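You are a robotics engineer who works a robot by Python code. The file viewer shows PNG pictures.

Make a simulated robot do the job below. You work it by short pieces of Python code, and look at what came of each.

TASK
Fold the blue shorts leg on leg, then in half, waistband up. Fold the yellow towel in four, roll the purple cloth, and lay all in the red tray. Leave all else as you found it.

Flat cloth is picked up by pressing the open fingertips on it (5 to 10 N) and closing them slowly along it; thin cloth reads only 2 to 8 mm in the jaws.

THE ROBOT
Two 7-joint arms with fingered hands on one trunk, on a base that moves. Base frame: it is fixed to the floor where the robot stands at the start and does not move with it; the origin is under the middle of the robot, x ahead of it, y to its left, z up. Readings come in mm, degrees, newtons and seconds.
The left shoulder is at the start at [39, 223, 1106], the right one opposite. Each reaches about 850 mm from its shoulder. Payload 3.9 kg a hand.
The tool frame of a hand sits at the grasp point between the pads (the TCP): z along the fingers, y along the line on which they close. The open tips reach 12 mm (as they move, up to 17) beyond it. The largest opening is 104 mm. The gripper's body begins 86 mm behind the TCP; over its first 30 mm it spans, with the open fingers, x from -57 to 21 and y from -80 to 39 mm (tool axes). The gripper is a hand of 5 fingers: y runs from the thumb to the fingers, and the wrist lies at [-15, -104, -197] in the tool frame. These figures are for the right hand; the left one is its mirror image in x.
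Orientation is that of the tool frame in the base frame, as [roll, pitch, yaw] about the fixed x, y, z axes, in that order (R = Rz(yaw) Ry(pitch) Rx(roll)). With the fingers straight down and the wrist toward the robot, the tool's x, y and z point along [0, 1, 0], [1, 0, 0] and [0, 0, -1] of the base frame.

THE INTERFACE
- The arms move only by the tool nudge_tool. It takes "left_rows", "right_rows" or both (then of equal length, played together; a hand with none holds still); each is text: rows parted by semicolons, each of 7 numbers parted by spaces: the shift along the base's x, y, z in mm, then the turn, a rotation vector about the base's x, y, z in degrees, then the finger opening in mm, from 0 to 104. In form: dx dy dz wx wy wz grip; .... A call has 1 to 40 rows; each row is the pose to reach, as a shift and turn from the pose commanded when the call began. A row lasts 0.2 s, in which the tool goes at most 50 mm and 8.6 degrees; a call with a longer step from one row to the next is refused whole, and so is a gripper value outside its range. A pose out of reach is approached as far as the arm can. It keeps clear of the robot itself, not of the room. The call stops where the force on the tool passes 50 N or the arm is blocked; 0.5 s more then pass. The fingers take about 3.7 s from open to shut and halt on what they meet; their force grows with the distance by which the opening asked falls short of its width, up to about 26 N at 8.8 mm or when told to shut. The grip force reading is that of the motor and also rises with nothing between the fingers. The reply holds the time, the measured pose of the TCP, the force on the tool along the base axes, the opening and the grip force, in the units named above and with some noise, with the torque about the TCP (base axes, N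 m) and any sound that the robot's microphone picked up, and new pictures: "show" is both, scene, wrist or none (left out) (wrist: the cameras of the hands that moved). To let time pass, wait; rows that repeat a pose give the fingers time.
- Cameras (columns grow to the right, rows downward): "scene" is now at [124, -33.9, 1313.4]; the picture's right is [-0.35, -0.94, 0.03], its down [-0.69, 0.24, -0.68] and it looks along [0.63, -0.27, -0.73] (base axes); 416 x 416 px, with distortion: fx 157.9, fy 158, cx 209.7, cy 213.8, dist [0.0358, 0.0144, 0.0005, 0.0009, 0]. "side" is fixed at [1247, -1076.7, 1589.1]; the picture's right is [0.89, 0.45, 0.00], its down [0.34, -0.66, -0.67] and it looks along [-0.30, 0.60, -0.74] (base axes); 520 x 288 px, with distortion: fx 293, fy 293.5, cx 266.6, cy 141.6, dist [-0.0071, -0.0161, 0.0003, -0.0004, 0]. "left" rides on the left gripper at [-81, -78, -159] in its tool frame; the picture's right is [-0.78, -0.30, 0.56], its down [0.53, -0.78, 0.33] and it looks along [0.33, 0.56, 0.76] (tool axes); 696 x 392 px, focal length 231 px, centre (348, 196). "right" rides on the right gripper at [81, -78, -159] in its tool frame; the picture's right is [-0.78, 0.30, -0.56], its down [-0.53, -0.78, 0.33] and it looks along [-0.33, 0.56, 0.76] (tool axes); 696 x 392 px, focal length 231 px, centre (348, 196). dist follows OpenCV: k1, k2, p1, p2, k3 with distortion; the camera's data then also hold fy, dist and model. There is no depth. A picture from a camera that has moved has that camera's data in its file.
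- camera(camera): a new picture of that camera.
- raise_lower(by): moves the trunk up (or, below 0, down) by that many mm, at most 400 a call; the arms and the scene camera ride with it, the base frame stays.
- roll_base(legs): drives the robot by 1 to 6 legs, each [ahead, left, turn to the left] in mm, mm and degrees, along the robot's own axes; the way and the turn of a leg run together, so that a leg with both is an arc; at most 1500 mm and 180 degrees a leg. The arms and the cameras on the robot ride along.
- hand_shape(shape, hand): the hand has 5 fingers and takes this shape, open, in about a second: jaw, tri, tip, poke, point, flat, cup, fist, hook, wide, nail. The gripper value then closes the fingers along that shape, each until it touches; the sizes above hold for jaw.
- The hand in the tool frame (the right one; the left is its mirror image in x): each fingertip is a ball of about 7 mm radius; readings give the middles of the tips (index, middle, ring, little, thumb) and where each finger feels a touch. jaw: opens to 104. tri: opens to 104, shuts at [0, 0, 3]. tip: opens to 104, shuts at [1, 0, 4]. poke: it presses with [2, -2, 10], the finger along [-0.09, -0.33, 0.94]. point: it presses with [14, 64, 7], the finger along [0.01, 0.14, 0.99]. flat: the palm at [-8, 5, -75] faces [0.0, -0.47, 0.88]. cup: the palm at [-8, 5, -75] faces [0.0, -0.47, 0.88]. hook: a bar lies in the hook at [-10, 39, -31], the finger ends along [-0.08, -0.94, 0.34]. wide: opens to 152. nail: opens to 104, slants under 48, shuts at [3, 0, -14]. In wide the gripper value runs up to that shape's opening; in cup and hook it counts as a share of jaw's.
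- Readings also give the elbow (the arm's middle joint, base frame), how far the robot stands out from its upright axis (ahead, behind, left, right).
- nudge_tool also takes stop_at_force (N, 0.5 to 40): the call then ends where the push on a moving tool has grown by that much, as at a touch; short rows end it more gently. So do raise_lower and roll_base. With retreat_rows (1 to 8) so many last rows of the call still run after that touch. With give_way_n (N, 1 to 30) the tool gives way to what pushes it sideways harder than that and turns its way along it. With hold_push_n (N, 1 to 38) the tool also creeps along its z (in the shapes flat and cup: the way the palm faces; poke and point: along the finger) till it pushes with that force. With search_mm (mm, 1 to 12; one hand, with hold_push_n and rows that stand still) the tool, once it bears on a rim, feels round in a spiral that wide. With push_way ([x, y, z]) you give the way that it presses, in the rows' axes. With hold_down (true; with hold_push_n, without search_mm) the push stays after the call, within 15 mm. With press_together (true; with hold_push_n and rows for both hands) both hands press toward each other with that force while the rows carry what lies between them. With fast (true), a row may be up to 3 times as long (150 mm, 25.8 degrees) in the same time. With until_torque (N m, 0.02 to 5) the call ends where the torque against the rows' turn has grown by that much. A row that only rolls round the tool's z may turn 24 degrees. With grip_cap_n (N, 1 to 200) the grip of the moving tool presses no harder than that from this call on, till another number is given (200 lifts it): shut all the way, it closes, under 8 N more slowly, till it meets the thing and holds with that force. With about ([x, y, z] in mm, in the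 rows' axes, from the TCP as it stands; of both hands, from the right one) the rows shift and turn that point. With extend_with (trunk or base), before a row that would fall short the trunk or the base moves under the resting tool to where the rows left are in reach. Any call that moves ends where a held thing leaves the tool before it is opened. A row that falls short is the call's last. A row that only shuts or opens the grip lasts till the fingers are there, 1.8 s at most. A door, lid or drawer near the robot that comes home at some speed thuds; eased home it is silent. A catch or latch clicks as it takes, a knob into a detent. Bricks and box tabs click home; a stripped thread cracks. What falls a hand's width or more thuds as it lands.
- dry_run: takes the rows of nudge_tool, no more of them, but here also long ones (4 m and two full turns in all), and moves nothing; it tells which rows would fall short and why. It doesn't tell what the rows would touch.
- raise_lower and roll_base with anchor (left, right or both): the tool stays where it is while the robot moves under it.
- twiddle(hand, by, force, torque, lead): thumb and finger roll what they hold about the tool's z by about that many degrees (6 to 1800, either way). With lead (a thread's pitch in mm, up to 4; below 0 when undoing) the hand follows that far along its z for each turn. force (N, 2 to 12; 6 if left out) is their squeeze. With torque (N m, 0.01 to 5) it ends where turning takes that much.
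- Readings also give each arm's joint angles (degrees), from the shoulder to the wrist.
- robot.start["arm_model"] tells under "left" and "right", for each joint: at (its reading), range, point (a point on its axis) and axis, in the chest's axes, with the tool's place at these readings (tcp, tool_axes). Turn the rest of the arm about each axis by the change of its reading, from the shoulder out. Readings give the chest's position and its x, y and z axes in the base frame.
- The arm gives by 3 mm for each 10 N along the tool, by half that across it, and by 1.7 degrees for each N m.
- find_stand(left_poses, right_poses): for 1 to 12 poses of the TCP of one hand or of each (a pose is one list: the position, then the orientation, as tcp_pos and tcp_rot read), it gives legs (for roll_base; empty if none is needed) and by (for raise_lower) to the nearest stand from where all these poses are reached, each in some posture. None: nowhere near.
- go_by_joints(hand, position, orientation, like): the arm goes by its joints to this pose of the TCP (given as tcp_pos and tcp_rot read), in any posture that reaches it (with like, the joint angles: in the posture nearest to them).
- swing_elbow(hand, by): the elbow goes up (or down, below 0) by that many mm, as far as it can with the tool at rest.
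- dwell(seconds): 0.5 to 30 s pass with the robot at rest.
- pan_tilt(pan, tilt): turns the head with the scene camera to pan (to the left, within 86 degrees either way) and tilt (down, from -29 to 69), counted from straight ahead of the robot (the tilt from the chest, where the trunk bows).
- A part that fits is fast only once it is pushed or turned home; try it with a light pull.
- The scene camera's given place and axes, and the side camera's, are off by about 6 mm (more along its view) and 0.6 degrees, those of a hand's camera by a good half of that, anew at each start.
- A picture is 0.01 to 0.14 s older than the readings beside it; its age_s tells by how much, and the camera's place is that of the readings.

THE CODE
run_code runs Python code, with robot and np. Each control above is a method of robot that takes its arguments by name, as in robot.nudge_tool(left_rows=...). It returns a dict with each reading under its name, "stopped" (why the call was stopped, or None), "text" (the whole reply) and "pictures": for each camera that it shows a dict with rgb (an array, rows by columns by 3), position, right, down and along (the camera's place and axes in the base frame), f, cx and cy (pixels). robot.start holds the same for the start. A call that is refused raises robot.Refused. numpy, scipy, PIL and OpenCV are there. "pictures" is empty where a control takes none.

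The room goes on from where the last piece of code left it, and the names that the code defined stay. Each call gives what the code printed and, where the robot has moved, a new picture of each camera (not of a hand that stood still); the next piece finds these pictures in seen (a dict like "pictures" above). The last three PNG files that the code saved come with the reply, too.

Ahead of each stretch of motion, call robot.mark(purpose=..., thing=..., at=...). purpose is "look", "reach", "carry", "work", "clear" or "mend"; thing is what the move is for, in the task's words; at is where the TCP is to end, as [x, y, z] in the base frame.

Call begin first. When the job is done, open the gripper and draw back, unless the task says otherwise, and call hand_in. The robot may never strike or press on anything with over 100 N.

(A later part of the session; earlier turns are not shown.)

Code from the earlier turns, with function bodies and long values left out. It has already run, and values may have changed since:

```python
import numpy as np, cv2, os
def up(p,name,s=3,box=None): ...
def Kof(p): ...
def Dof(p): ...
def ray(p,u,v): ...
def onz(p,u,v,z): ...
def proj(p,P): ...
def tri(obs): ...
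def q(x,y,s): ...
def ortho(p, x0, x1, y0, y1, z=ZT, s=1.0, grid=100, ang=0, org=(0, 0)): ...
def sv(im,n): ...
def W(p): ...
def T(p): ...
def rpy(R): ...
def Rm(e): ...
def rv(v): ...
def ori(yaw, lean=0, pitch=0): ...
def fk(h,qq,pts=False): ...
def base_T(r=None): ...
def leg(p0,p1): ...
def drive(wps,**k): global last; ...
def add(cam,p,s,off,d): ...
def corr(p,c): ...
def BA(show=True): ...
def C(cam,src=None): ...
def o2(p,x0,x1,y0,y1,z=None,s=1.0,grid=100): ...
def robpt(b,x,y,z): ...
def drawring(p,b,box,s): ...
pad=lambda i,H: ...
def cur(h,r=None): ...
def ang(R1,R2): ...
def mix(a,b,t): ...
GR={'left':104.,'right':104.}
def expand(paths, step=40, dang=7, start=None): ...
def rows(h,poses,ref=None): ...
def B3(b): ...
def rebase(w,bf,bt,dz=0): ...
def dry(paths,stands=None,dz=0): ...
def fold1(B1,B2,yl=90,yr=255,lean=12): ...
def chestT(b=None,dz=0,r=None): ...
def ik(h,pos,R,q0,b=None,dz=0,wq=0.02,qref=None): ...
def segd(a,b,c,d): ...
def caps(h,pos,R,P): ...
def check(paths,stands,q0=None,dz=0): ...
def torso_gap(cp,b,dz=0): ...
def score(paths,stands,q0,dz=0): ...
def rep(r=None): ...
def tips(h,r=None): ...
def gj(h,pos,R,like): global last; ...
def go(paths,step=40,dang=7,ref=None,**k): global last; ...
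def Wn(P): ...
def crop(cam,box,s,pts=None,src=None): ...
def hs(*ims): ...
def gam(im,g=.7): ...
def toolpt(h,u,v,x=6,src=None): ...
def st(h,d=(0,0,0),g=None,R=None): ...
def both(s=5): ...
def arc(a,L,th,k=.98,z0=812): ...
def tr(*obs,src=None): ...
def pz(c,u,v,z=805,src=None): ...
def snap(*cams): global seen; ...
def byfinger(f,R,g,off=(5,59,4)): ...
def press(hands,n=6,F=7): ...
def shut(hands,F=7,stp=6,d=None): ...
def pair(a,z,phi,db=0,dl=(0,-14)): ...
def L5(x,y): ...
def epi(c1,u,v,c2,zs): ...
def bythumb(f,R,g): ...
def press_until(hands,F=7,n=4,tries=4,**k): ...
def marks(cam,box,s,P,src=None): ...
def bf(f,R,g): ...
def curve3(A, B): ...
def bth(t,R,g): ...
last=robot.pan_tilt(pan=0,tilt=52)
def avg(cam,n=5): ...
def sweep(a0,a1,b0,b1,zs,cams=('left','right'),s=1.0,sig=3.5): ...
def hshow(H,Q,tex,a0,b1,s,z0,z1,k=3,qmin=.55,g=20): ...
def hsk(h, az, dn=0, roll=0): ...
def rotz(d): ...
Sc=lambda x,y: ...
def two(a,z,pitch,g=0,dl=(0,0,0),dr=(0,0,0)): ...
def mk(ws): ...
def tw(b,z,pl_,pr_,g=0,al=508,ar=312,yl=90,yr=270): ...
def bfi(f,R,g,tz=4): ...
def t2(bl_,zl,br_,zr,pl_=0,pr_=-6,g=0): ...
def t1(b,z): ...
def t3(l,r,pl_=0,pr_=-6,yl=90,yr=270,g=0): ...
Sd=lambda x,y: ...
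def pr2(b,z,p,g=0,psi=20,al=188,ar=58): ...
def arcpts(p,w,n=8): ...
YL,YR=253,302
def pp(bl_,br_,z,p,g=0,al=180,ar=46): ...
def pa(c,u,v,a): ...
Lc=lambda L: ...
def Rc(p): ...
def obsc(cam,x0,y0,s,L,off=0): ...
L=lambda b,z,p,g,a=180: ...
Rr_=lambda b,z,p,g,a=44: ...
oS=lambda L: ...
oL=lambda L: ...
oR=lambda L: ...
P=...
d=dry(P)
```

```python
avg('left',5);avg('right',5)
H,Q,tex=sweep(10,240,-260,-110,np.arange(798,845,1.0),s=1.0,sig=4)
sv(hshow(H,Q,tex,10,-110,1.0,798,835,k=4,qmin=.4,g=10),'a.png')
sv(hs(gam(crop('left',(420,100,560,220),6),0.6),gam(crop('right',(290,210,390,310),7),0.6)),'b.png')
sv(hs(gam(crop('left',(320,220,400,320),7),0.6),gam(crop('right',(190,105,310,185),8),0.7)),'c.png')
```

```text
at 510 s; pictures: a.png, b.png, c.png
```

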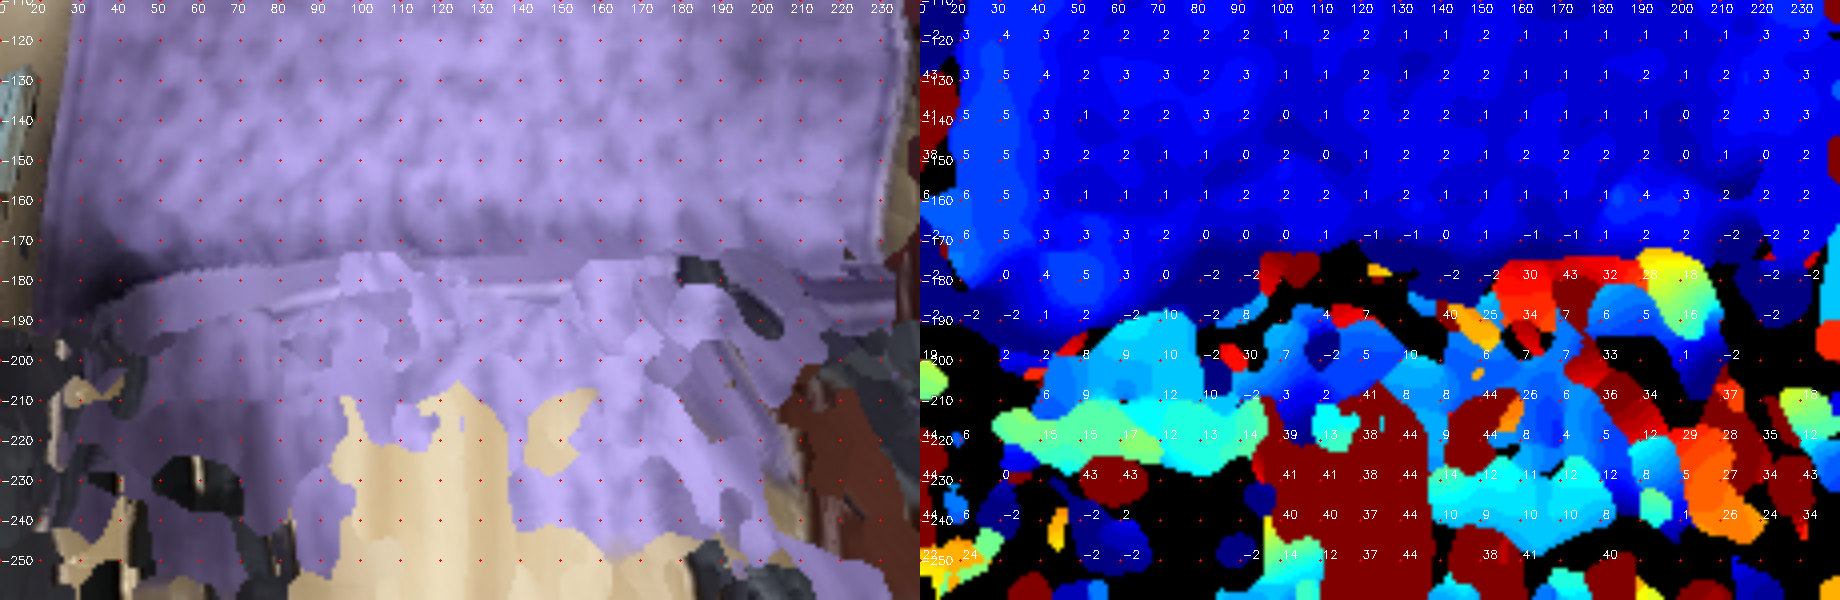

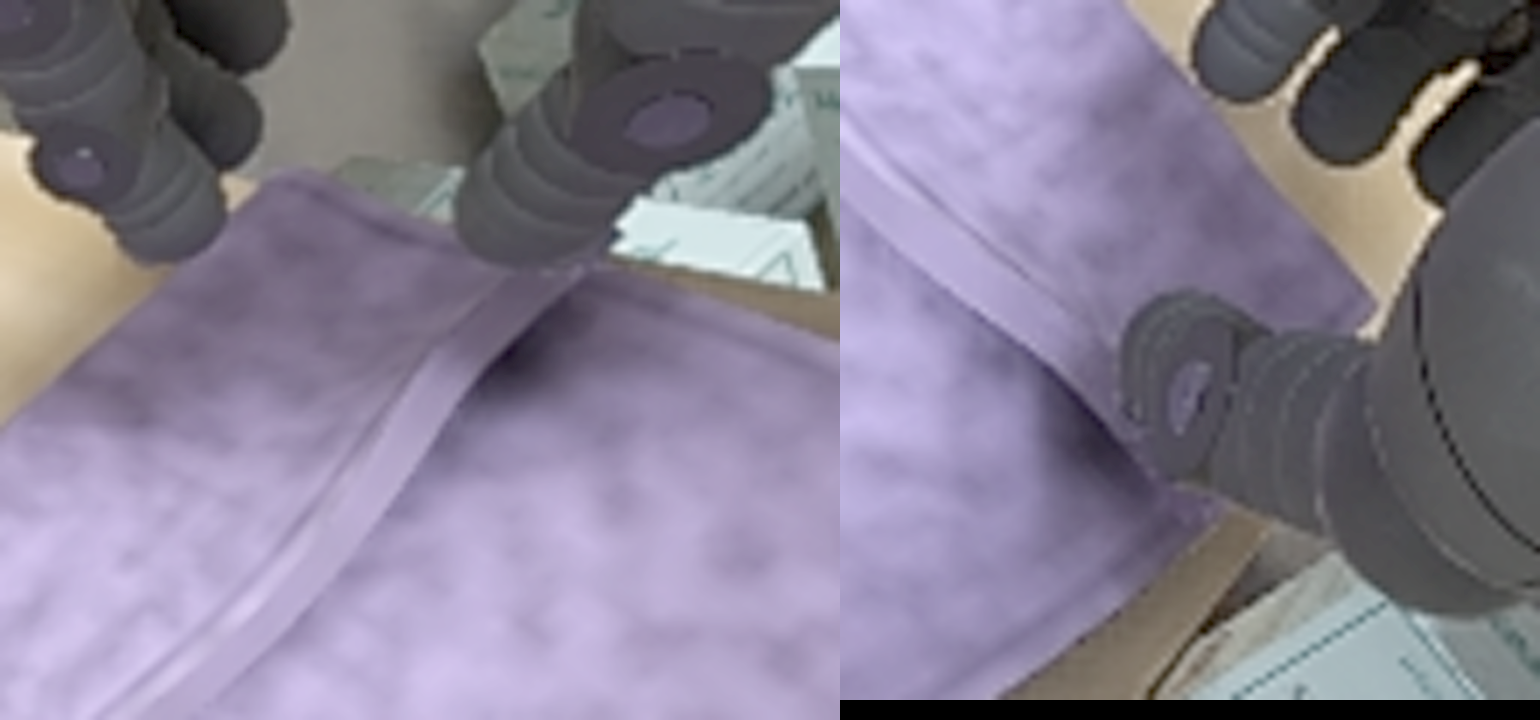

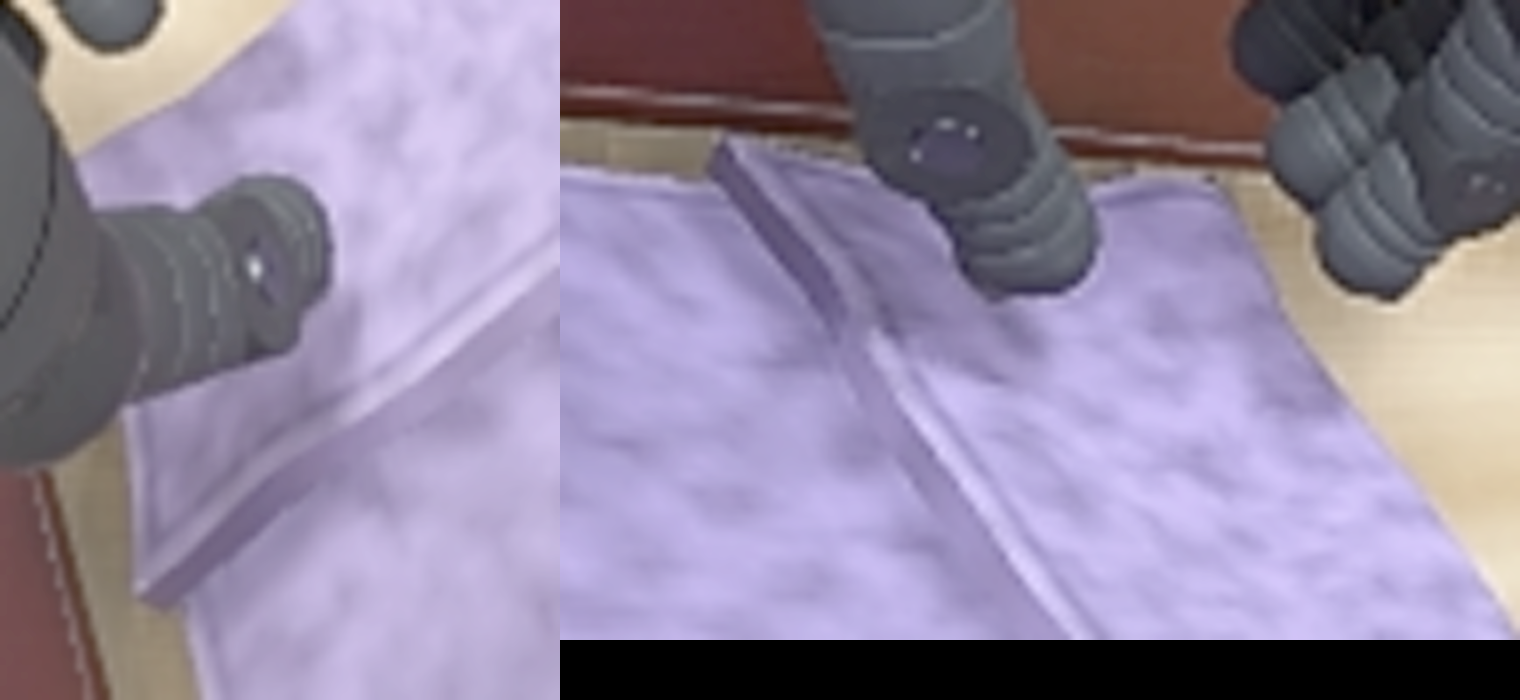

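```python
print(last['text'][:2500])
oL=lambda L:obsc('left',300,90,3.5,L);oR=lambda L:obsc('right',180,80,2.9,L,910)
print('left corner',tr(obsc('left',320,220,7,[(140,590)])[0],obsc('right',190,105,8,[(728,135)],560)[0]))
print('edge top via L z810',[pz(*o,810).tolist() for o in oL([(220,678),(330,600),(440,500),(560,390),(640,300),(680,240),(730,200)])])
print('edge top via R z810',[pz(*o,810).tolist() for o in oR([(1050,195),(1100,270),(1160,345),(1220,420),(1280,475),(1340,520)])])
print('fold via L z813',[pz(*o,813).tolist() for o in oL([(115,528),(200,468),(280,405),(360,345),(440,270),(520,195),(578,140)])])
print('fold via R z813',[pz(*o,813).tolist() for o in oR([(1178,140),(1210,200),(1260,275),(1320,360),(1390,435),(1450,505)])])
```

```text
time_s: 510.1
left_tcp_pos: [721.9, -280.6, 850.0]
left_tcp_rot: [155.8, 0.0, 19.7]
left_force: [0.2, 0.6, 0.0]
left_torque: [-0.07, 0.03, -0.05]
left_gripper_width: 24.4
left_grip_force: 0.1
left_shape: jaw
left_fingertips: [[-6.5, 19.4, 4.3], [11.3, 19.0, 5.2], [28.0, 19.5, 0.1], [42.8, 21.0, -11.5], [0.0, -19.9, 3.0]]
left_joint angles: [47.8, 29.4, -72.4, 93.5, 0.1, -46.7, 65.2]
left_elbow: [773.0, 177.0, 1019.0]
right_tcp_pos: [610.9, -347.2, 849.5]
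right_tcp_rot: [155.8, 0.1, 68.7]
right_force: [-0.3, 0.1, -0.1]
right_torque: [-0.01, -0.04, 0.0]
right_gripper_width: 23.7
right_grip_force: 0.1
right_shape: jaw
right_fingertips: [[5.6, 19.4, 3.8], [-11.1, 18.4, 4.5], [-28.1, 19.7, -0.4], [-42.3, 22.1, -12.1], [-0.3, -19.4, 3.2]]
right_joint angles: [46.3, 38.3, -69.7, 95.1, 15.9, -30.2, 46.2]
right_elbow: [142.0, -280.0, 1032.0]
left joints allow a turn about the tool's z of: [330.0, -170.0]
right joints allow a turn about the tool's z of: [200.0, -310.0]
trunk travel left (down, up): [-330.0, 62.0]
robot x, y, heading: [339.4, 138.3, -52.4]
stands out: [610.0, 350.0, 440.0, 490.0]
chest position: [324.1, 157.3, 1215.8]
chest axes: [[0.6098, -0.7924, -0.0163], [0.7925, 0.6098, 0.0003], [0.0097, -0.0131, 0.9999]]
head pan, tilt: [0.0, 52.1]
left corner (array([ 228.7, -173.6,  810.9]), [0.7, 0.7])
edge top via L z810 [[201.2, -175.8, 810.0], [166.3, -171.2, 810.0], [129.8, -172.1, 810.0], [90.7, -173.2, 810.0], [61.2, -178.0, 810.0], [42.2, -184.1, 810.0], [27.6, -183.1, 810.0]]
edge top via R z810 [[193.1, -171.1, 810.0], [158.7, -168.3, 810.0], [125.5, -169.3, 810.0], [93.7, -170.2, 810.0], [68.4, -176.4, 810.0], [45.2, -185.7, 810.0]]
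fold via L z813 [[213.0, -255.0, 813.0], [176.6, -247.3, 813.0], [143.2, -243.2, 813.0], [112.2, -238.1, 813.0], [78.5, -239.0, 813.0], [45.3, -240.0, 813.0], [21.4, -240.9, 813.0]]
fold via R z813 [[222.9, -252.4, 813.0], [185.6, -241.6, 813.0], [143.0, -235.0, 813.0], [98.4, -230.1, 813.0], [58.2, -234.9, 813.0], [22.7, -236.5, 813.0]]
at 510 s; pictures: none, as the robot has not moved
```

```python
def bt(h,a,b,z,p,g):
    R=ori(YL if h=='left' else YR,0,p)
    return (np.array([a,b,z],float)+R[:,1]*(g/2+7.5)-R[:,2]*3.2,R,g)
def both(bl,br,z,p,g,al=186,ar=66,dzl=0.5): return (bt('left',al,bl,z+dzl,p,g),bt('right',ar,br,z,p,g))
robot.mark(purpose='work',thing='purple cloth',at=W(bt('left',186,-214,814,-24,48)[0]).tolist())
P=mk([both(-163,-158,833,-24,30,185,50),both(-158,-158,826,-24,36,186,60),both(-156,-159,819,-24,42),both(-156,-159,815,-24,48),both(-157,-160,813.3,-24,48),both(-157,-160,813.3,-24,48)])
d=dry(P);print(d)
if 'every row' in d:
    go(P);rep();print(tips('left'),tips('right'))
    print([l for l in last['text'].split('\n') if 'touch' in l])
    avg('left',3);avg('right',3)
    sv(hs(gam(crop('left',(300,90,560,330),3.3),0.8),gam(crop('right',(180,80,420,320),3.3),0.7)),'a.png')
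```

```text
every row is in reach
t 512.1 stopped: None base [119.9 378.2 -88.9] chest z 1214.9
left [ 178.8 -183.8  829.6] y [-0.27 -0.87  0.41] z [-0.12 -0.39 -0.91] F [0.5 0.3 0.3] w 46.6 gf 0.2 q [47, 29, -74, 91, -2, -44, 67]
right [  81.1 -183.9  829.7] y [ 0.48 -0.78  0.41] z [ 0.22 -0.35 -0.91] F [-0.5  0.5  0.2] w 46.6 gf 0.1 q [45, 32, -69, 89, 12, -31, 46]
  * left joints allow a turn about the tool's z of : [330.0, -170.0]
  * right joints allow a turn about the tool's z of : [120.0, -320.0]
[[ 163.8 -210.7  838.4]
 [ 179.6 -215.4  837.5]
 [ 196.8 -219.1  841.5]
 [ 212.6 -221.2  854. ]
 [ 187.9 -157.9  813.3]] [[ 101.  -205.9  838.4]
 [  87.7 -215.1  839. ]
 [  73.8 -222.7  842.6]
 [  58.8 -228.   854.6]
 [  66.1 -160.9  813.6]]
[]
at 512 s; pictures: scene, right, left, side, a.png
```

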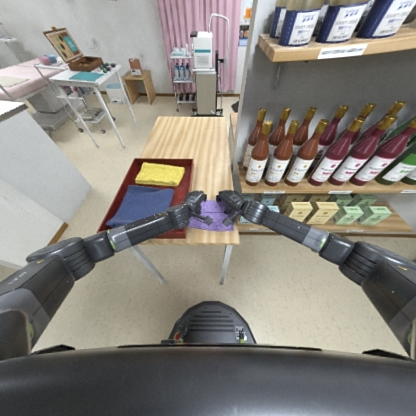

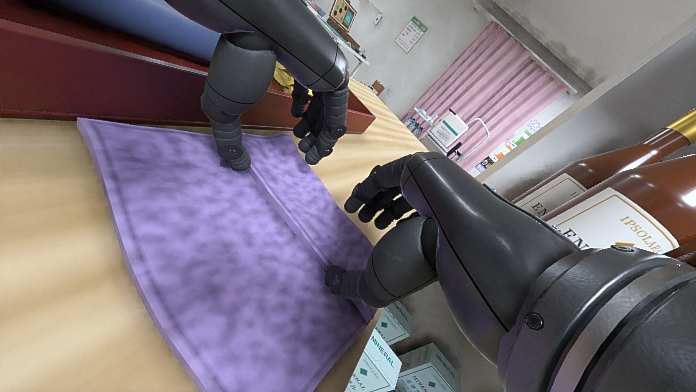

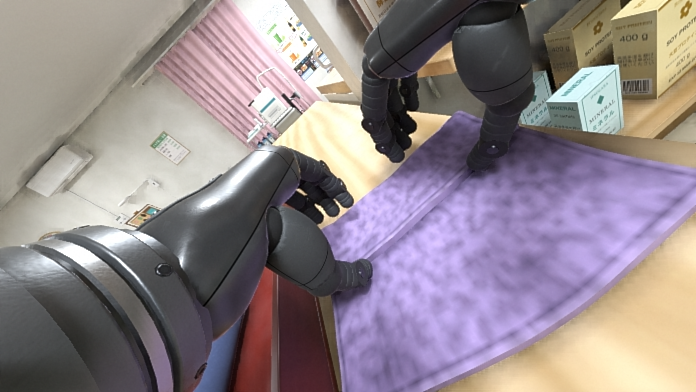

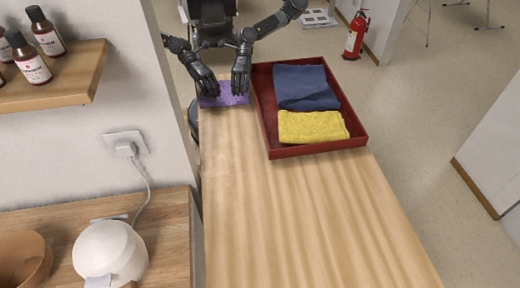

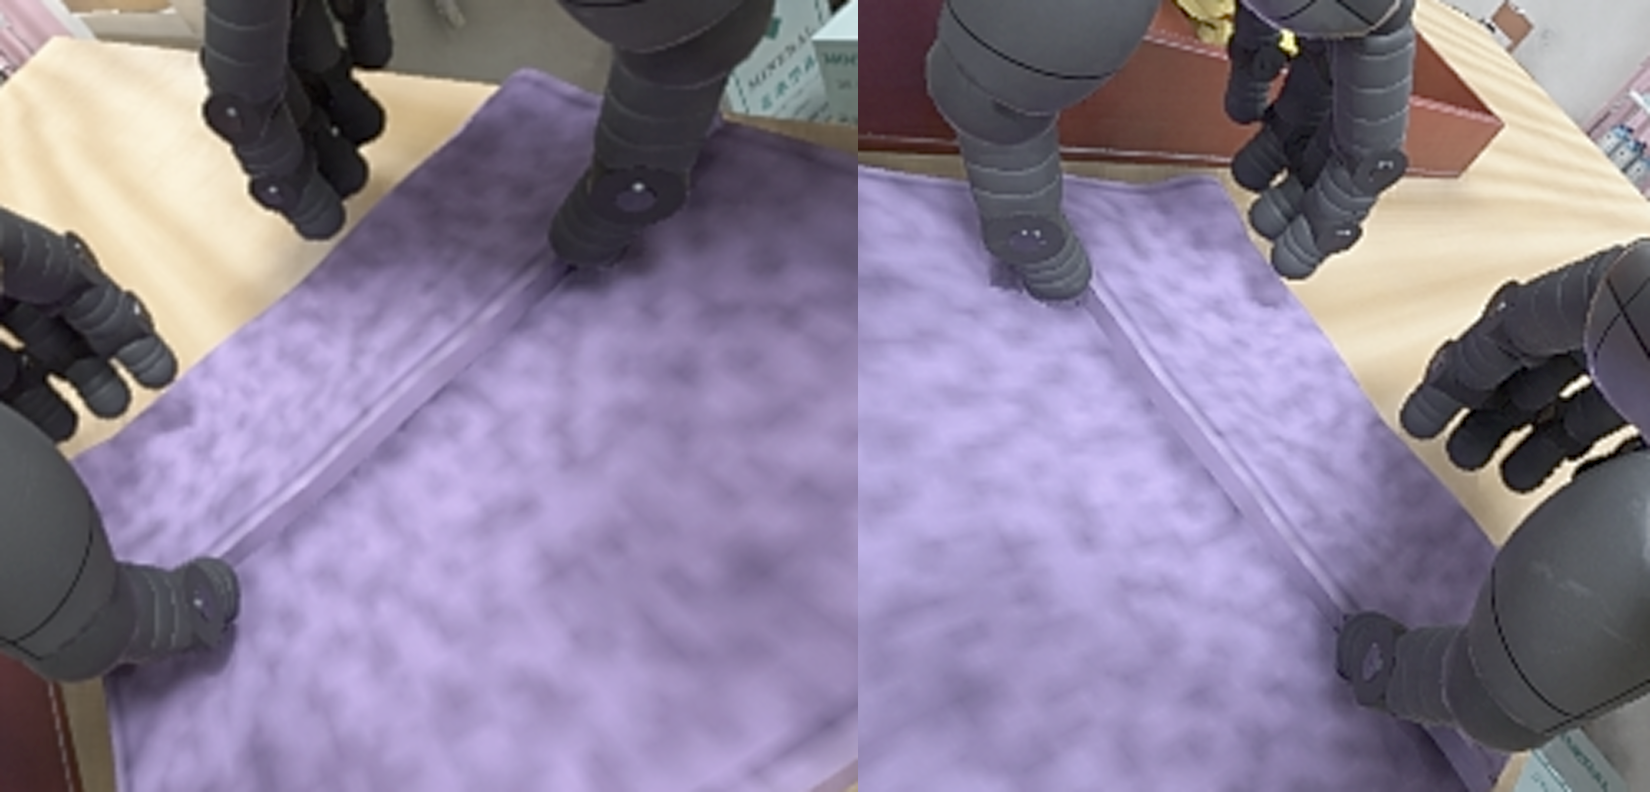

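```python
def look(z=810,b0=-300):
    avg('left',3);avg('right',3);avg('side',4);avg('scene',4)
    sv(hs(gam(crop('left',(300,90,560,330),3.3),0.8),gam(crop('right',(180,80,420,320),3.3),0.7)),'a.png')
    sv(hs(gam(o2(C('side'),-20,260,b0,10,z,2.5,50),.7),o2(C('scene'),-20,260,b0,10,z,2.5,50)),'b.png')
P=mk([both(-157-8*i,-160-8*i,813.0,-24,48,dzl=0.2) for i in range(1,5)])
go(P);rep();print(tips('left')[4],tips('right')[4])
print([l for l in last['text'].split('\n') if 'touch' in l])
look()
```

```text
t 513.4 stopped: None base [119.9 378.2 -88.9] chest z 1214.9
left [ 177.6 -215.3  829.4] y [-0.27 -0.88  0.4 ] z [-0.12 -0.38 -0.92] F [0.2 0.5 0.2] w 47.0 gf 0.1 q [50, 26, -73, 84, 1, -41, 65]
right [  80.2 -215.4  828.4] y [ 0.48 -0.78  0.4 ] z [ 0.22 -0.34 -0.92] F [-0.1  0.6  0. ] w 46.6 gf 0.2 q [50, 29, -72, 81, 19, -26, 43]
  * left joints allow a turn about the tool's z of : [130.0, -150.0]
  * right joints allow a turn about the tool's z of : [170.0, -110.0]
[ 186.5 -189.1  813.4] [  65.  -192.3  812.5]
[]
at 513 s; pictures: scene, right, left, side, a.png, b.png
```

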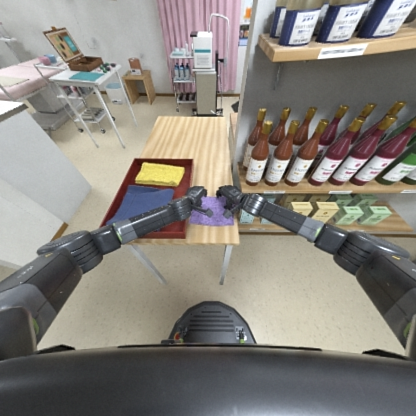

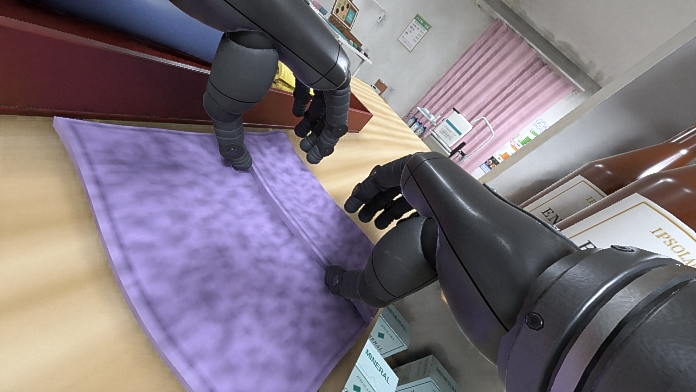

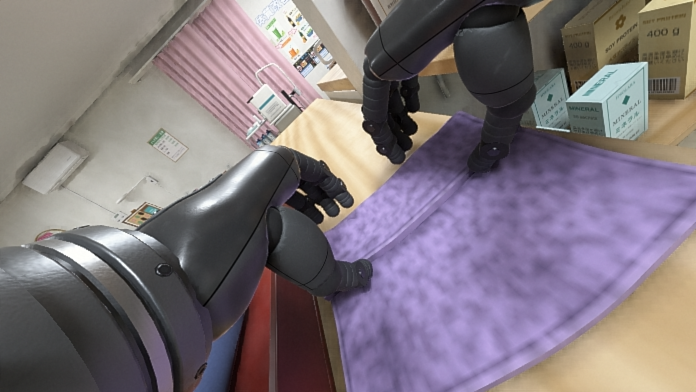

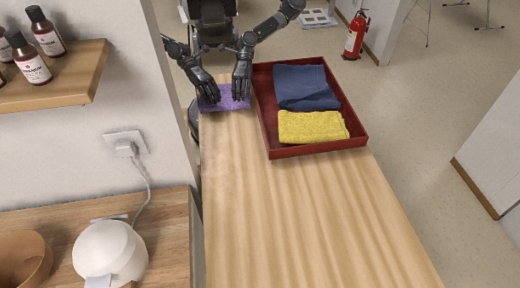

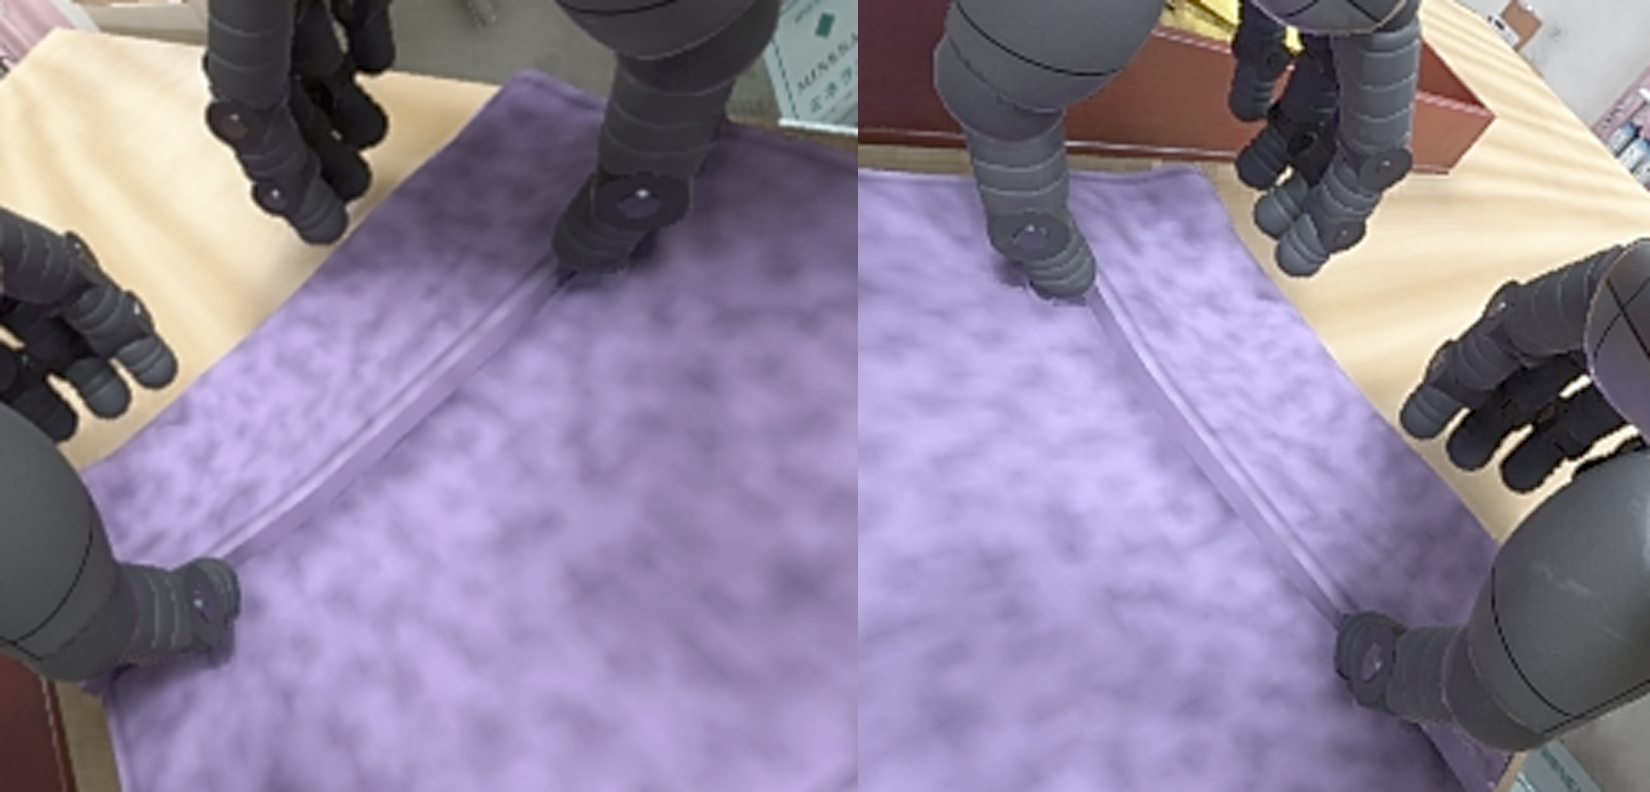

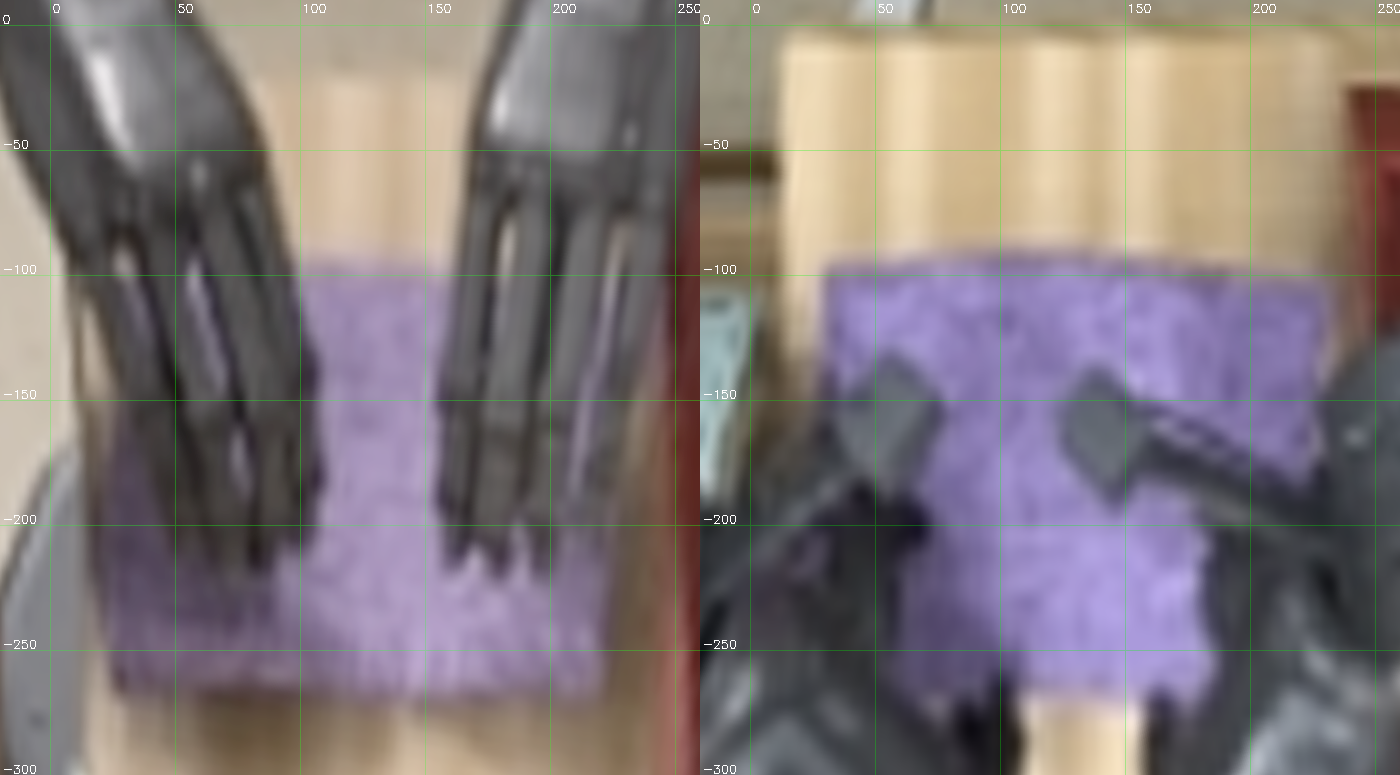

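```python
old=dict(seen)
P=mk([both(-189,-192,816,-24,48,dzl=0.3)]+[both(-189-7*i,-192-7*i,816,-24,48,dzl=0.3) for i in range(1,4)])
go(P);rep();print(tips('left')[4],tips('right')[4])
look()
```

```text
t 514.8 stopped: None base [119.9 378.2 -88.9] chest z 1214.9
left [ 178.  -235.6  832. ] y [-0.26 -0.87  0.41] z [-0.12 -0.39 -0.91] F [0.4 0.2 0.2] w 47.0 gf 0.0 q [51, 24, -73, 79, 3, -38, 64]
right [  80.2 -235.6  831.7] y [ 0.49 -0.77  0.41] z [ 0.22 -0.35 -0.91] F [-0.4  0.4  0. ] w 46.6 gf 0.1 q [54, 28, -75, 76, 22, -23, 43]
  * left joints allow a turn about the tool's z of : [110.0, -130.0]
  * right joints allow a turn about the tool's z of : [150.0, -90.0]
[ 186.9 -209.6  815.8] [  64.9 -212.7  815.7]
at 515 s; pictures: scene, right, left, side, a.png, b.png
```

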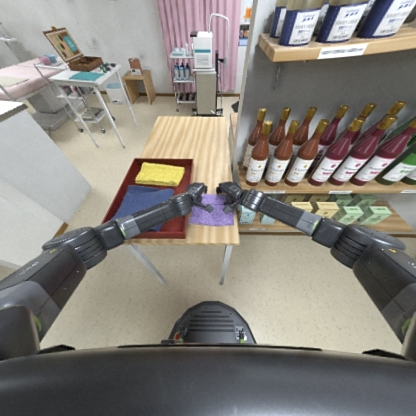

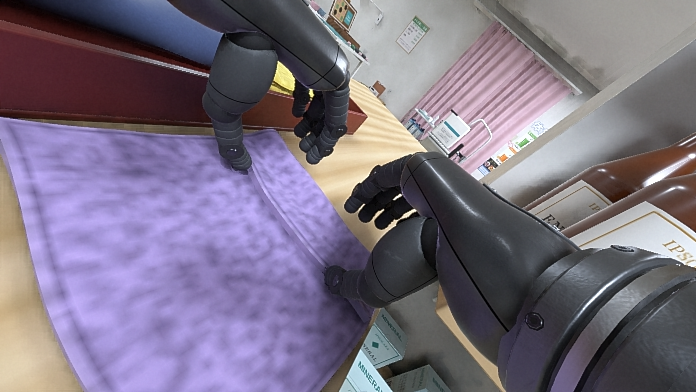

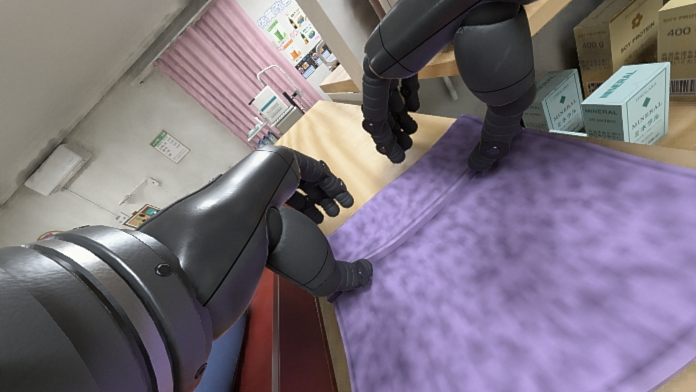

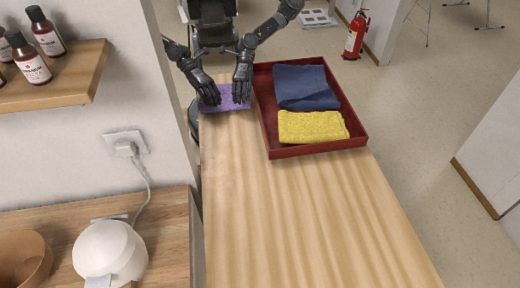

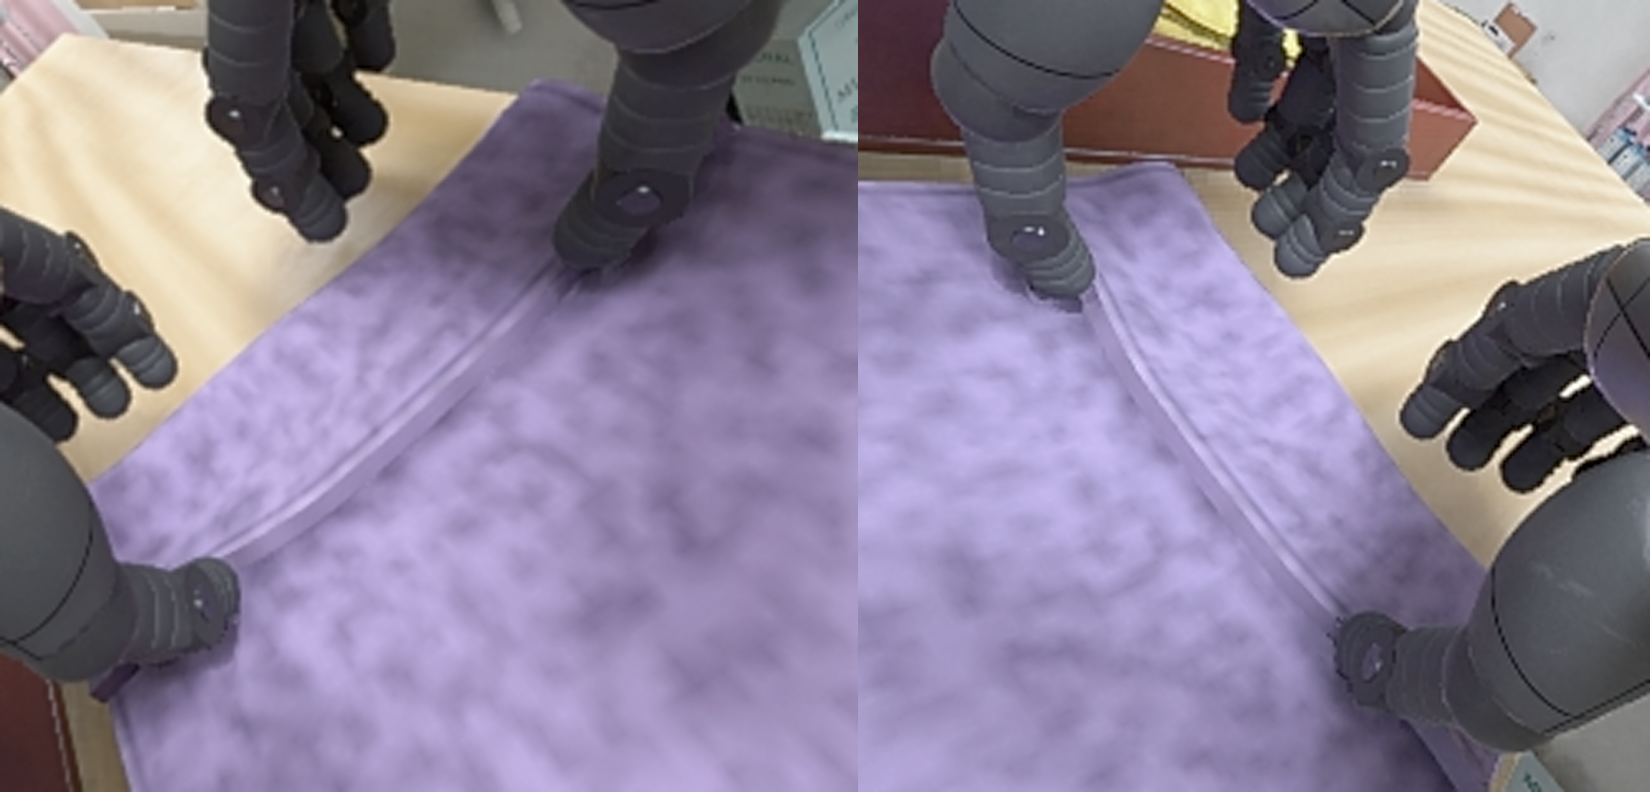

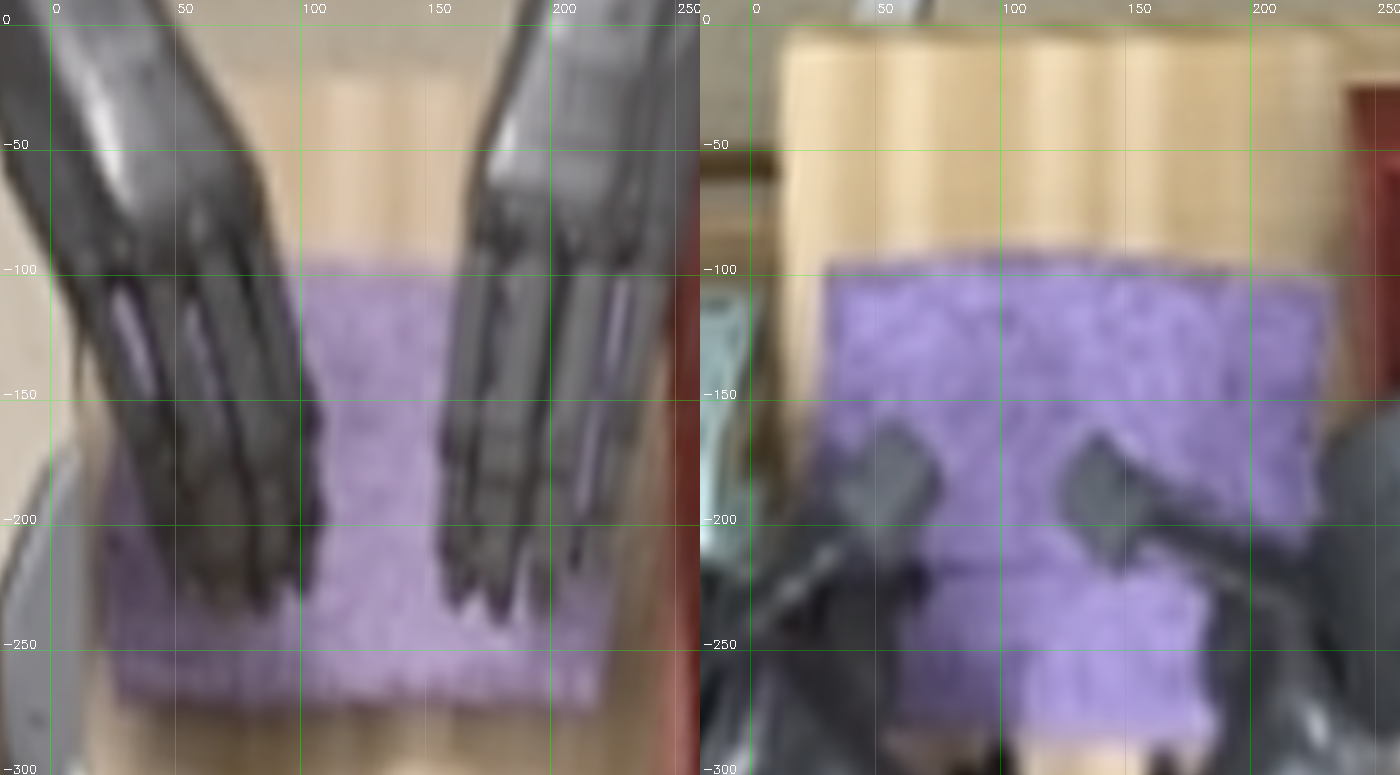

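```python
P=mk([both(-210-7*i,-213-7*i,816,-24,48,dzl=0.3) for i in range(1,4)])
d=dry(P);print(d)
if 'every row' in d:
    go(P);rep();print(tips('left')[4],tips('right')[4])
    look(812,-330)
```

```text
every row is in reach
t 515.8 stopped: None base [119.9 378.2 -88.9] chest z 1214.9
left [ 178.4 -257.8  831.4] y [-0.28 -0.87  0.4 ] z [-0.11 -0.39 -0.91] F [0.4 0.2 0.1] w 47.0 gf 0.1 q [54, 22, -74, 73, 6, -35, 61]
right [  80.5 -257.5  831.5] y [ 0.48 -0.78  0.4 ] z [ 0.21 -0.35 -0.91] F [-0.4  0.8 -0.4] w 46.6 gf 0.1 q [56, 25, -77, 70, 25, -21, 41]
  * left joints allow a turn about the tool's z of : [90.0, -110.0]
  * right joints allow a turn about the tool's z of : [130.0, -10.0]
[ 187.7 -231.8  815.3] [  65.3 -234.4  815.6]
at 516 s; pictures: scene, right, left, side, a.png, b.png
```

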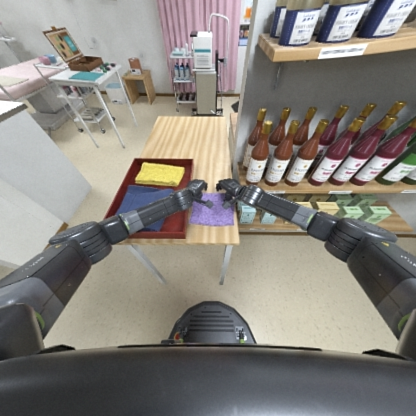

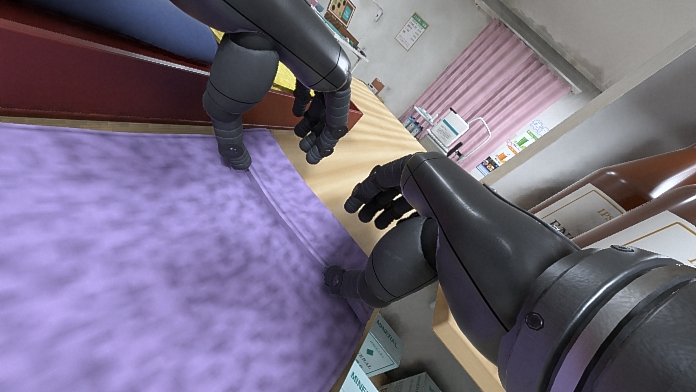

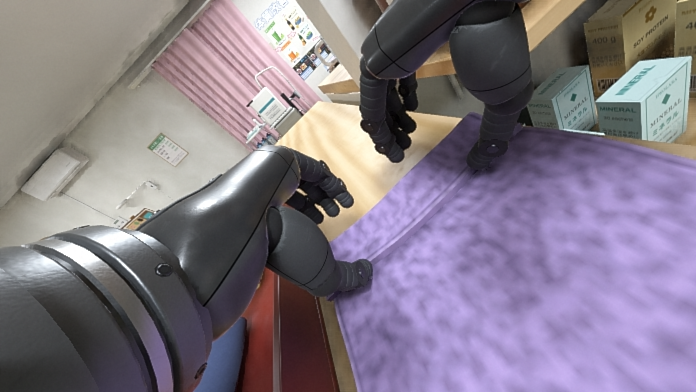

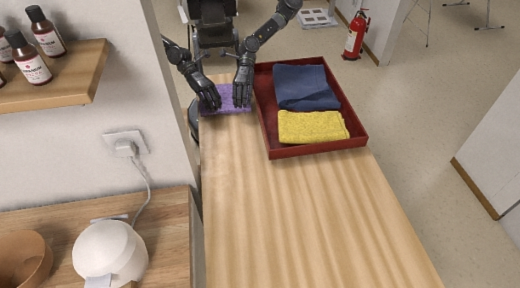

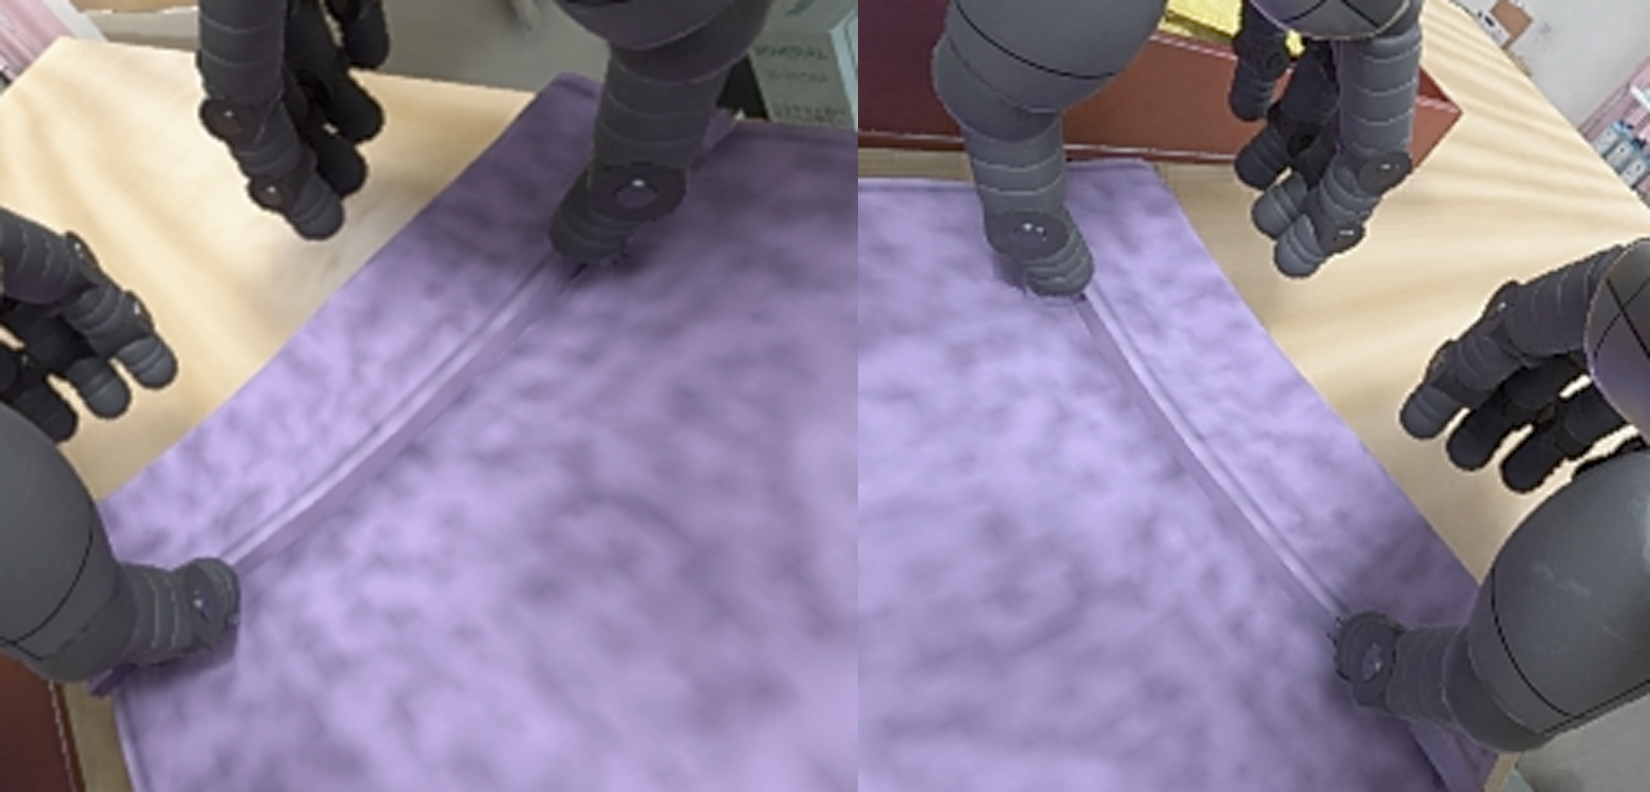

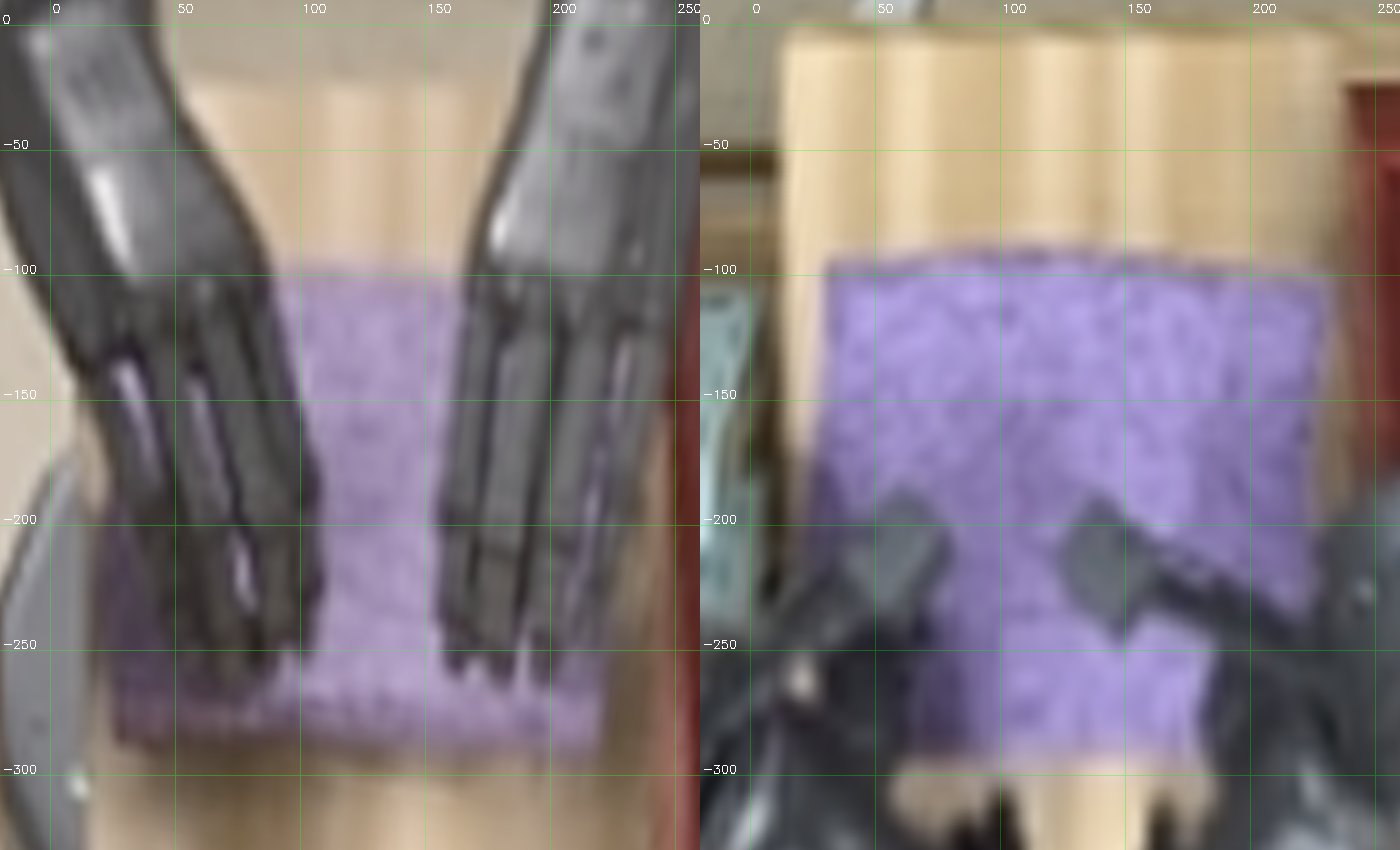

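```python
def OR(h,p,k=None):
    # k: 0..1 share of the outward lean that keeps the two hand cameras apart when upright
    if k is None: k=float(np.clip((p+30)/30,0,1))
    return ori(253,-8*k,p) if h=='left' else ori(302-12*k,12*k,p)
def bt2(h,a,b,z,p,g,k=None):
    R=OR(h,p,k);return (np.array([a,b,z],float)+R[:,1]*(g/2+7.5)-R[:,2]*3.2,R,g)
def two(b,z,p,g,al=186,ar=64,dl=0,k=None): return (bt2('left',al,b+dl,z+0.2,p,g,k),bt2('right',ar,b,z,p,g,k))
ws=[two(-235,816,-19,53,187,65,2,k=.2),two(-236,816,-13,57,187,64,1,k=.5),two(-238,816,-6,57,187,63,0,k=.8),two(-240,816,1,54,187,62,-1)]
for b,g in [(-244,49),(-248,44),(-252,38),(-256,33),(-260,27)]: ws.append(two(b,816,2,g,186,62,-2))
P=mk(ws)
d=dry(P);print(d)
for h in P:
    p,R,g=P[h][3];print(h,p.round(1),'cam',(p+R@np.array([81 if h=='right' else -81,-78,-159])).round(0))
```

```text
every row is in reach
left [ 177.2 -274.1  818.8] cam [ 144. -185.  989.]
right [  73.3 -272.7  818.5] cam [  91. -186.  992.]
at 516 s; pictures: scene, side
```

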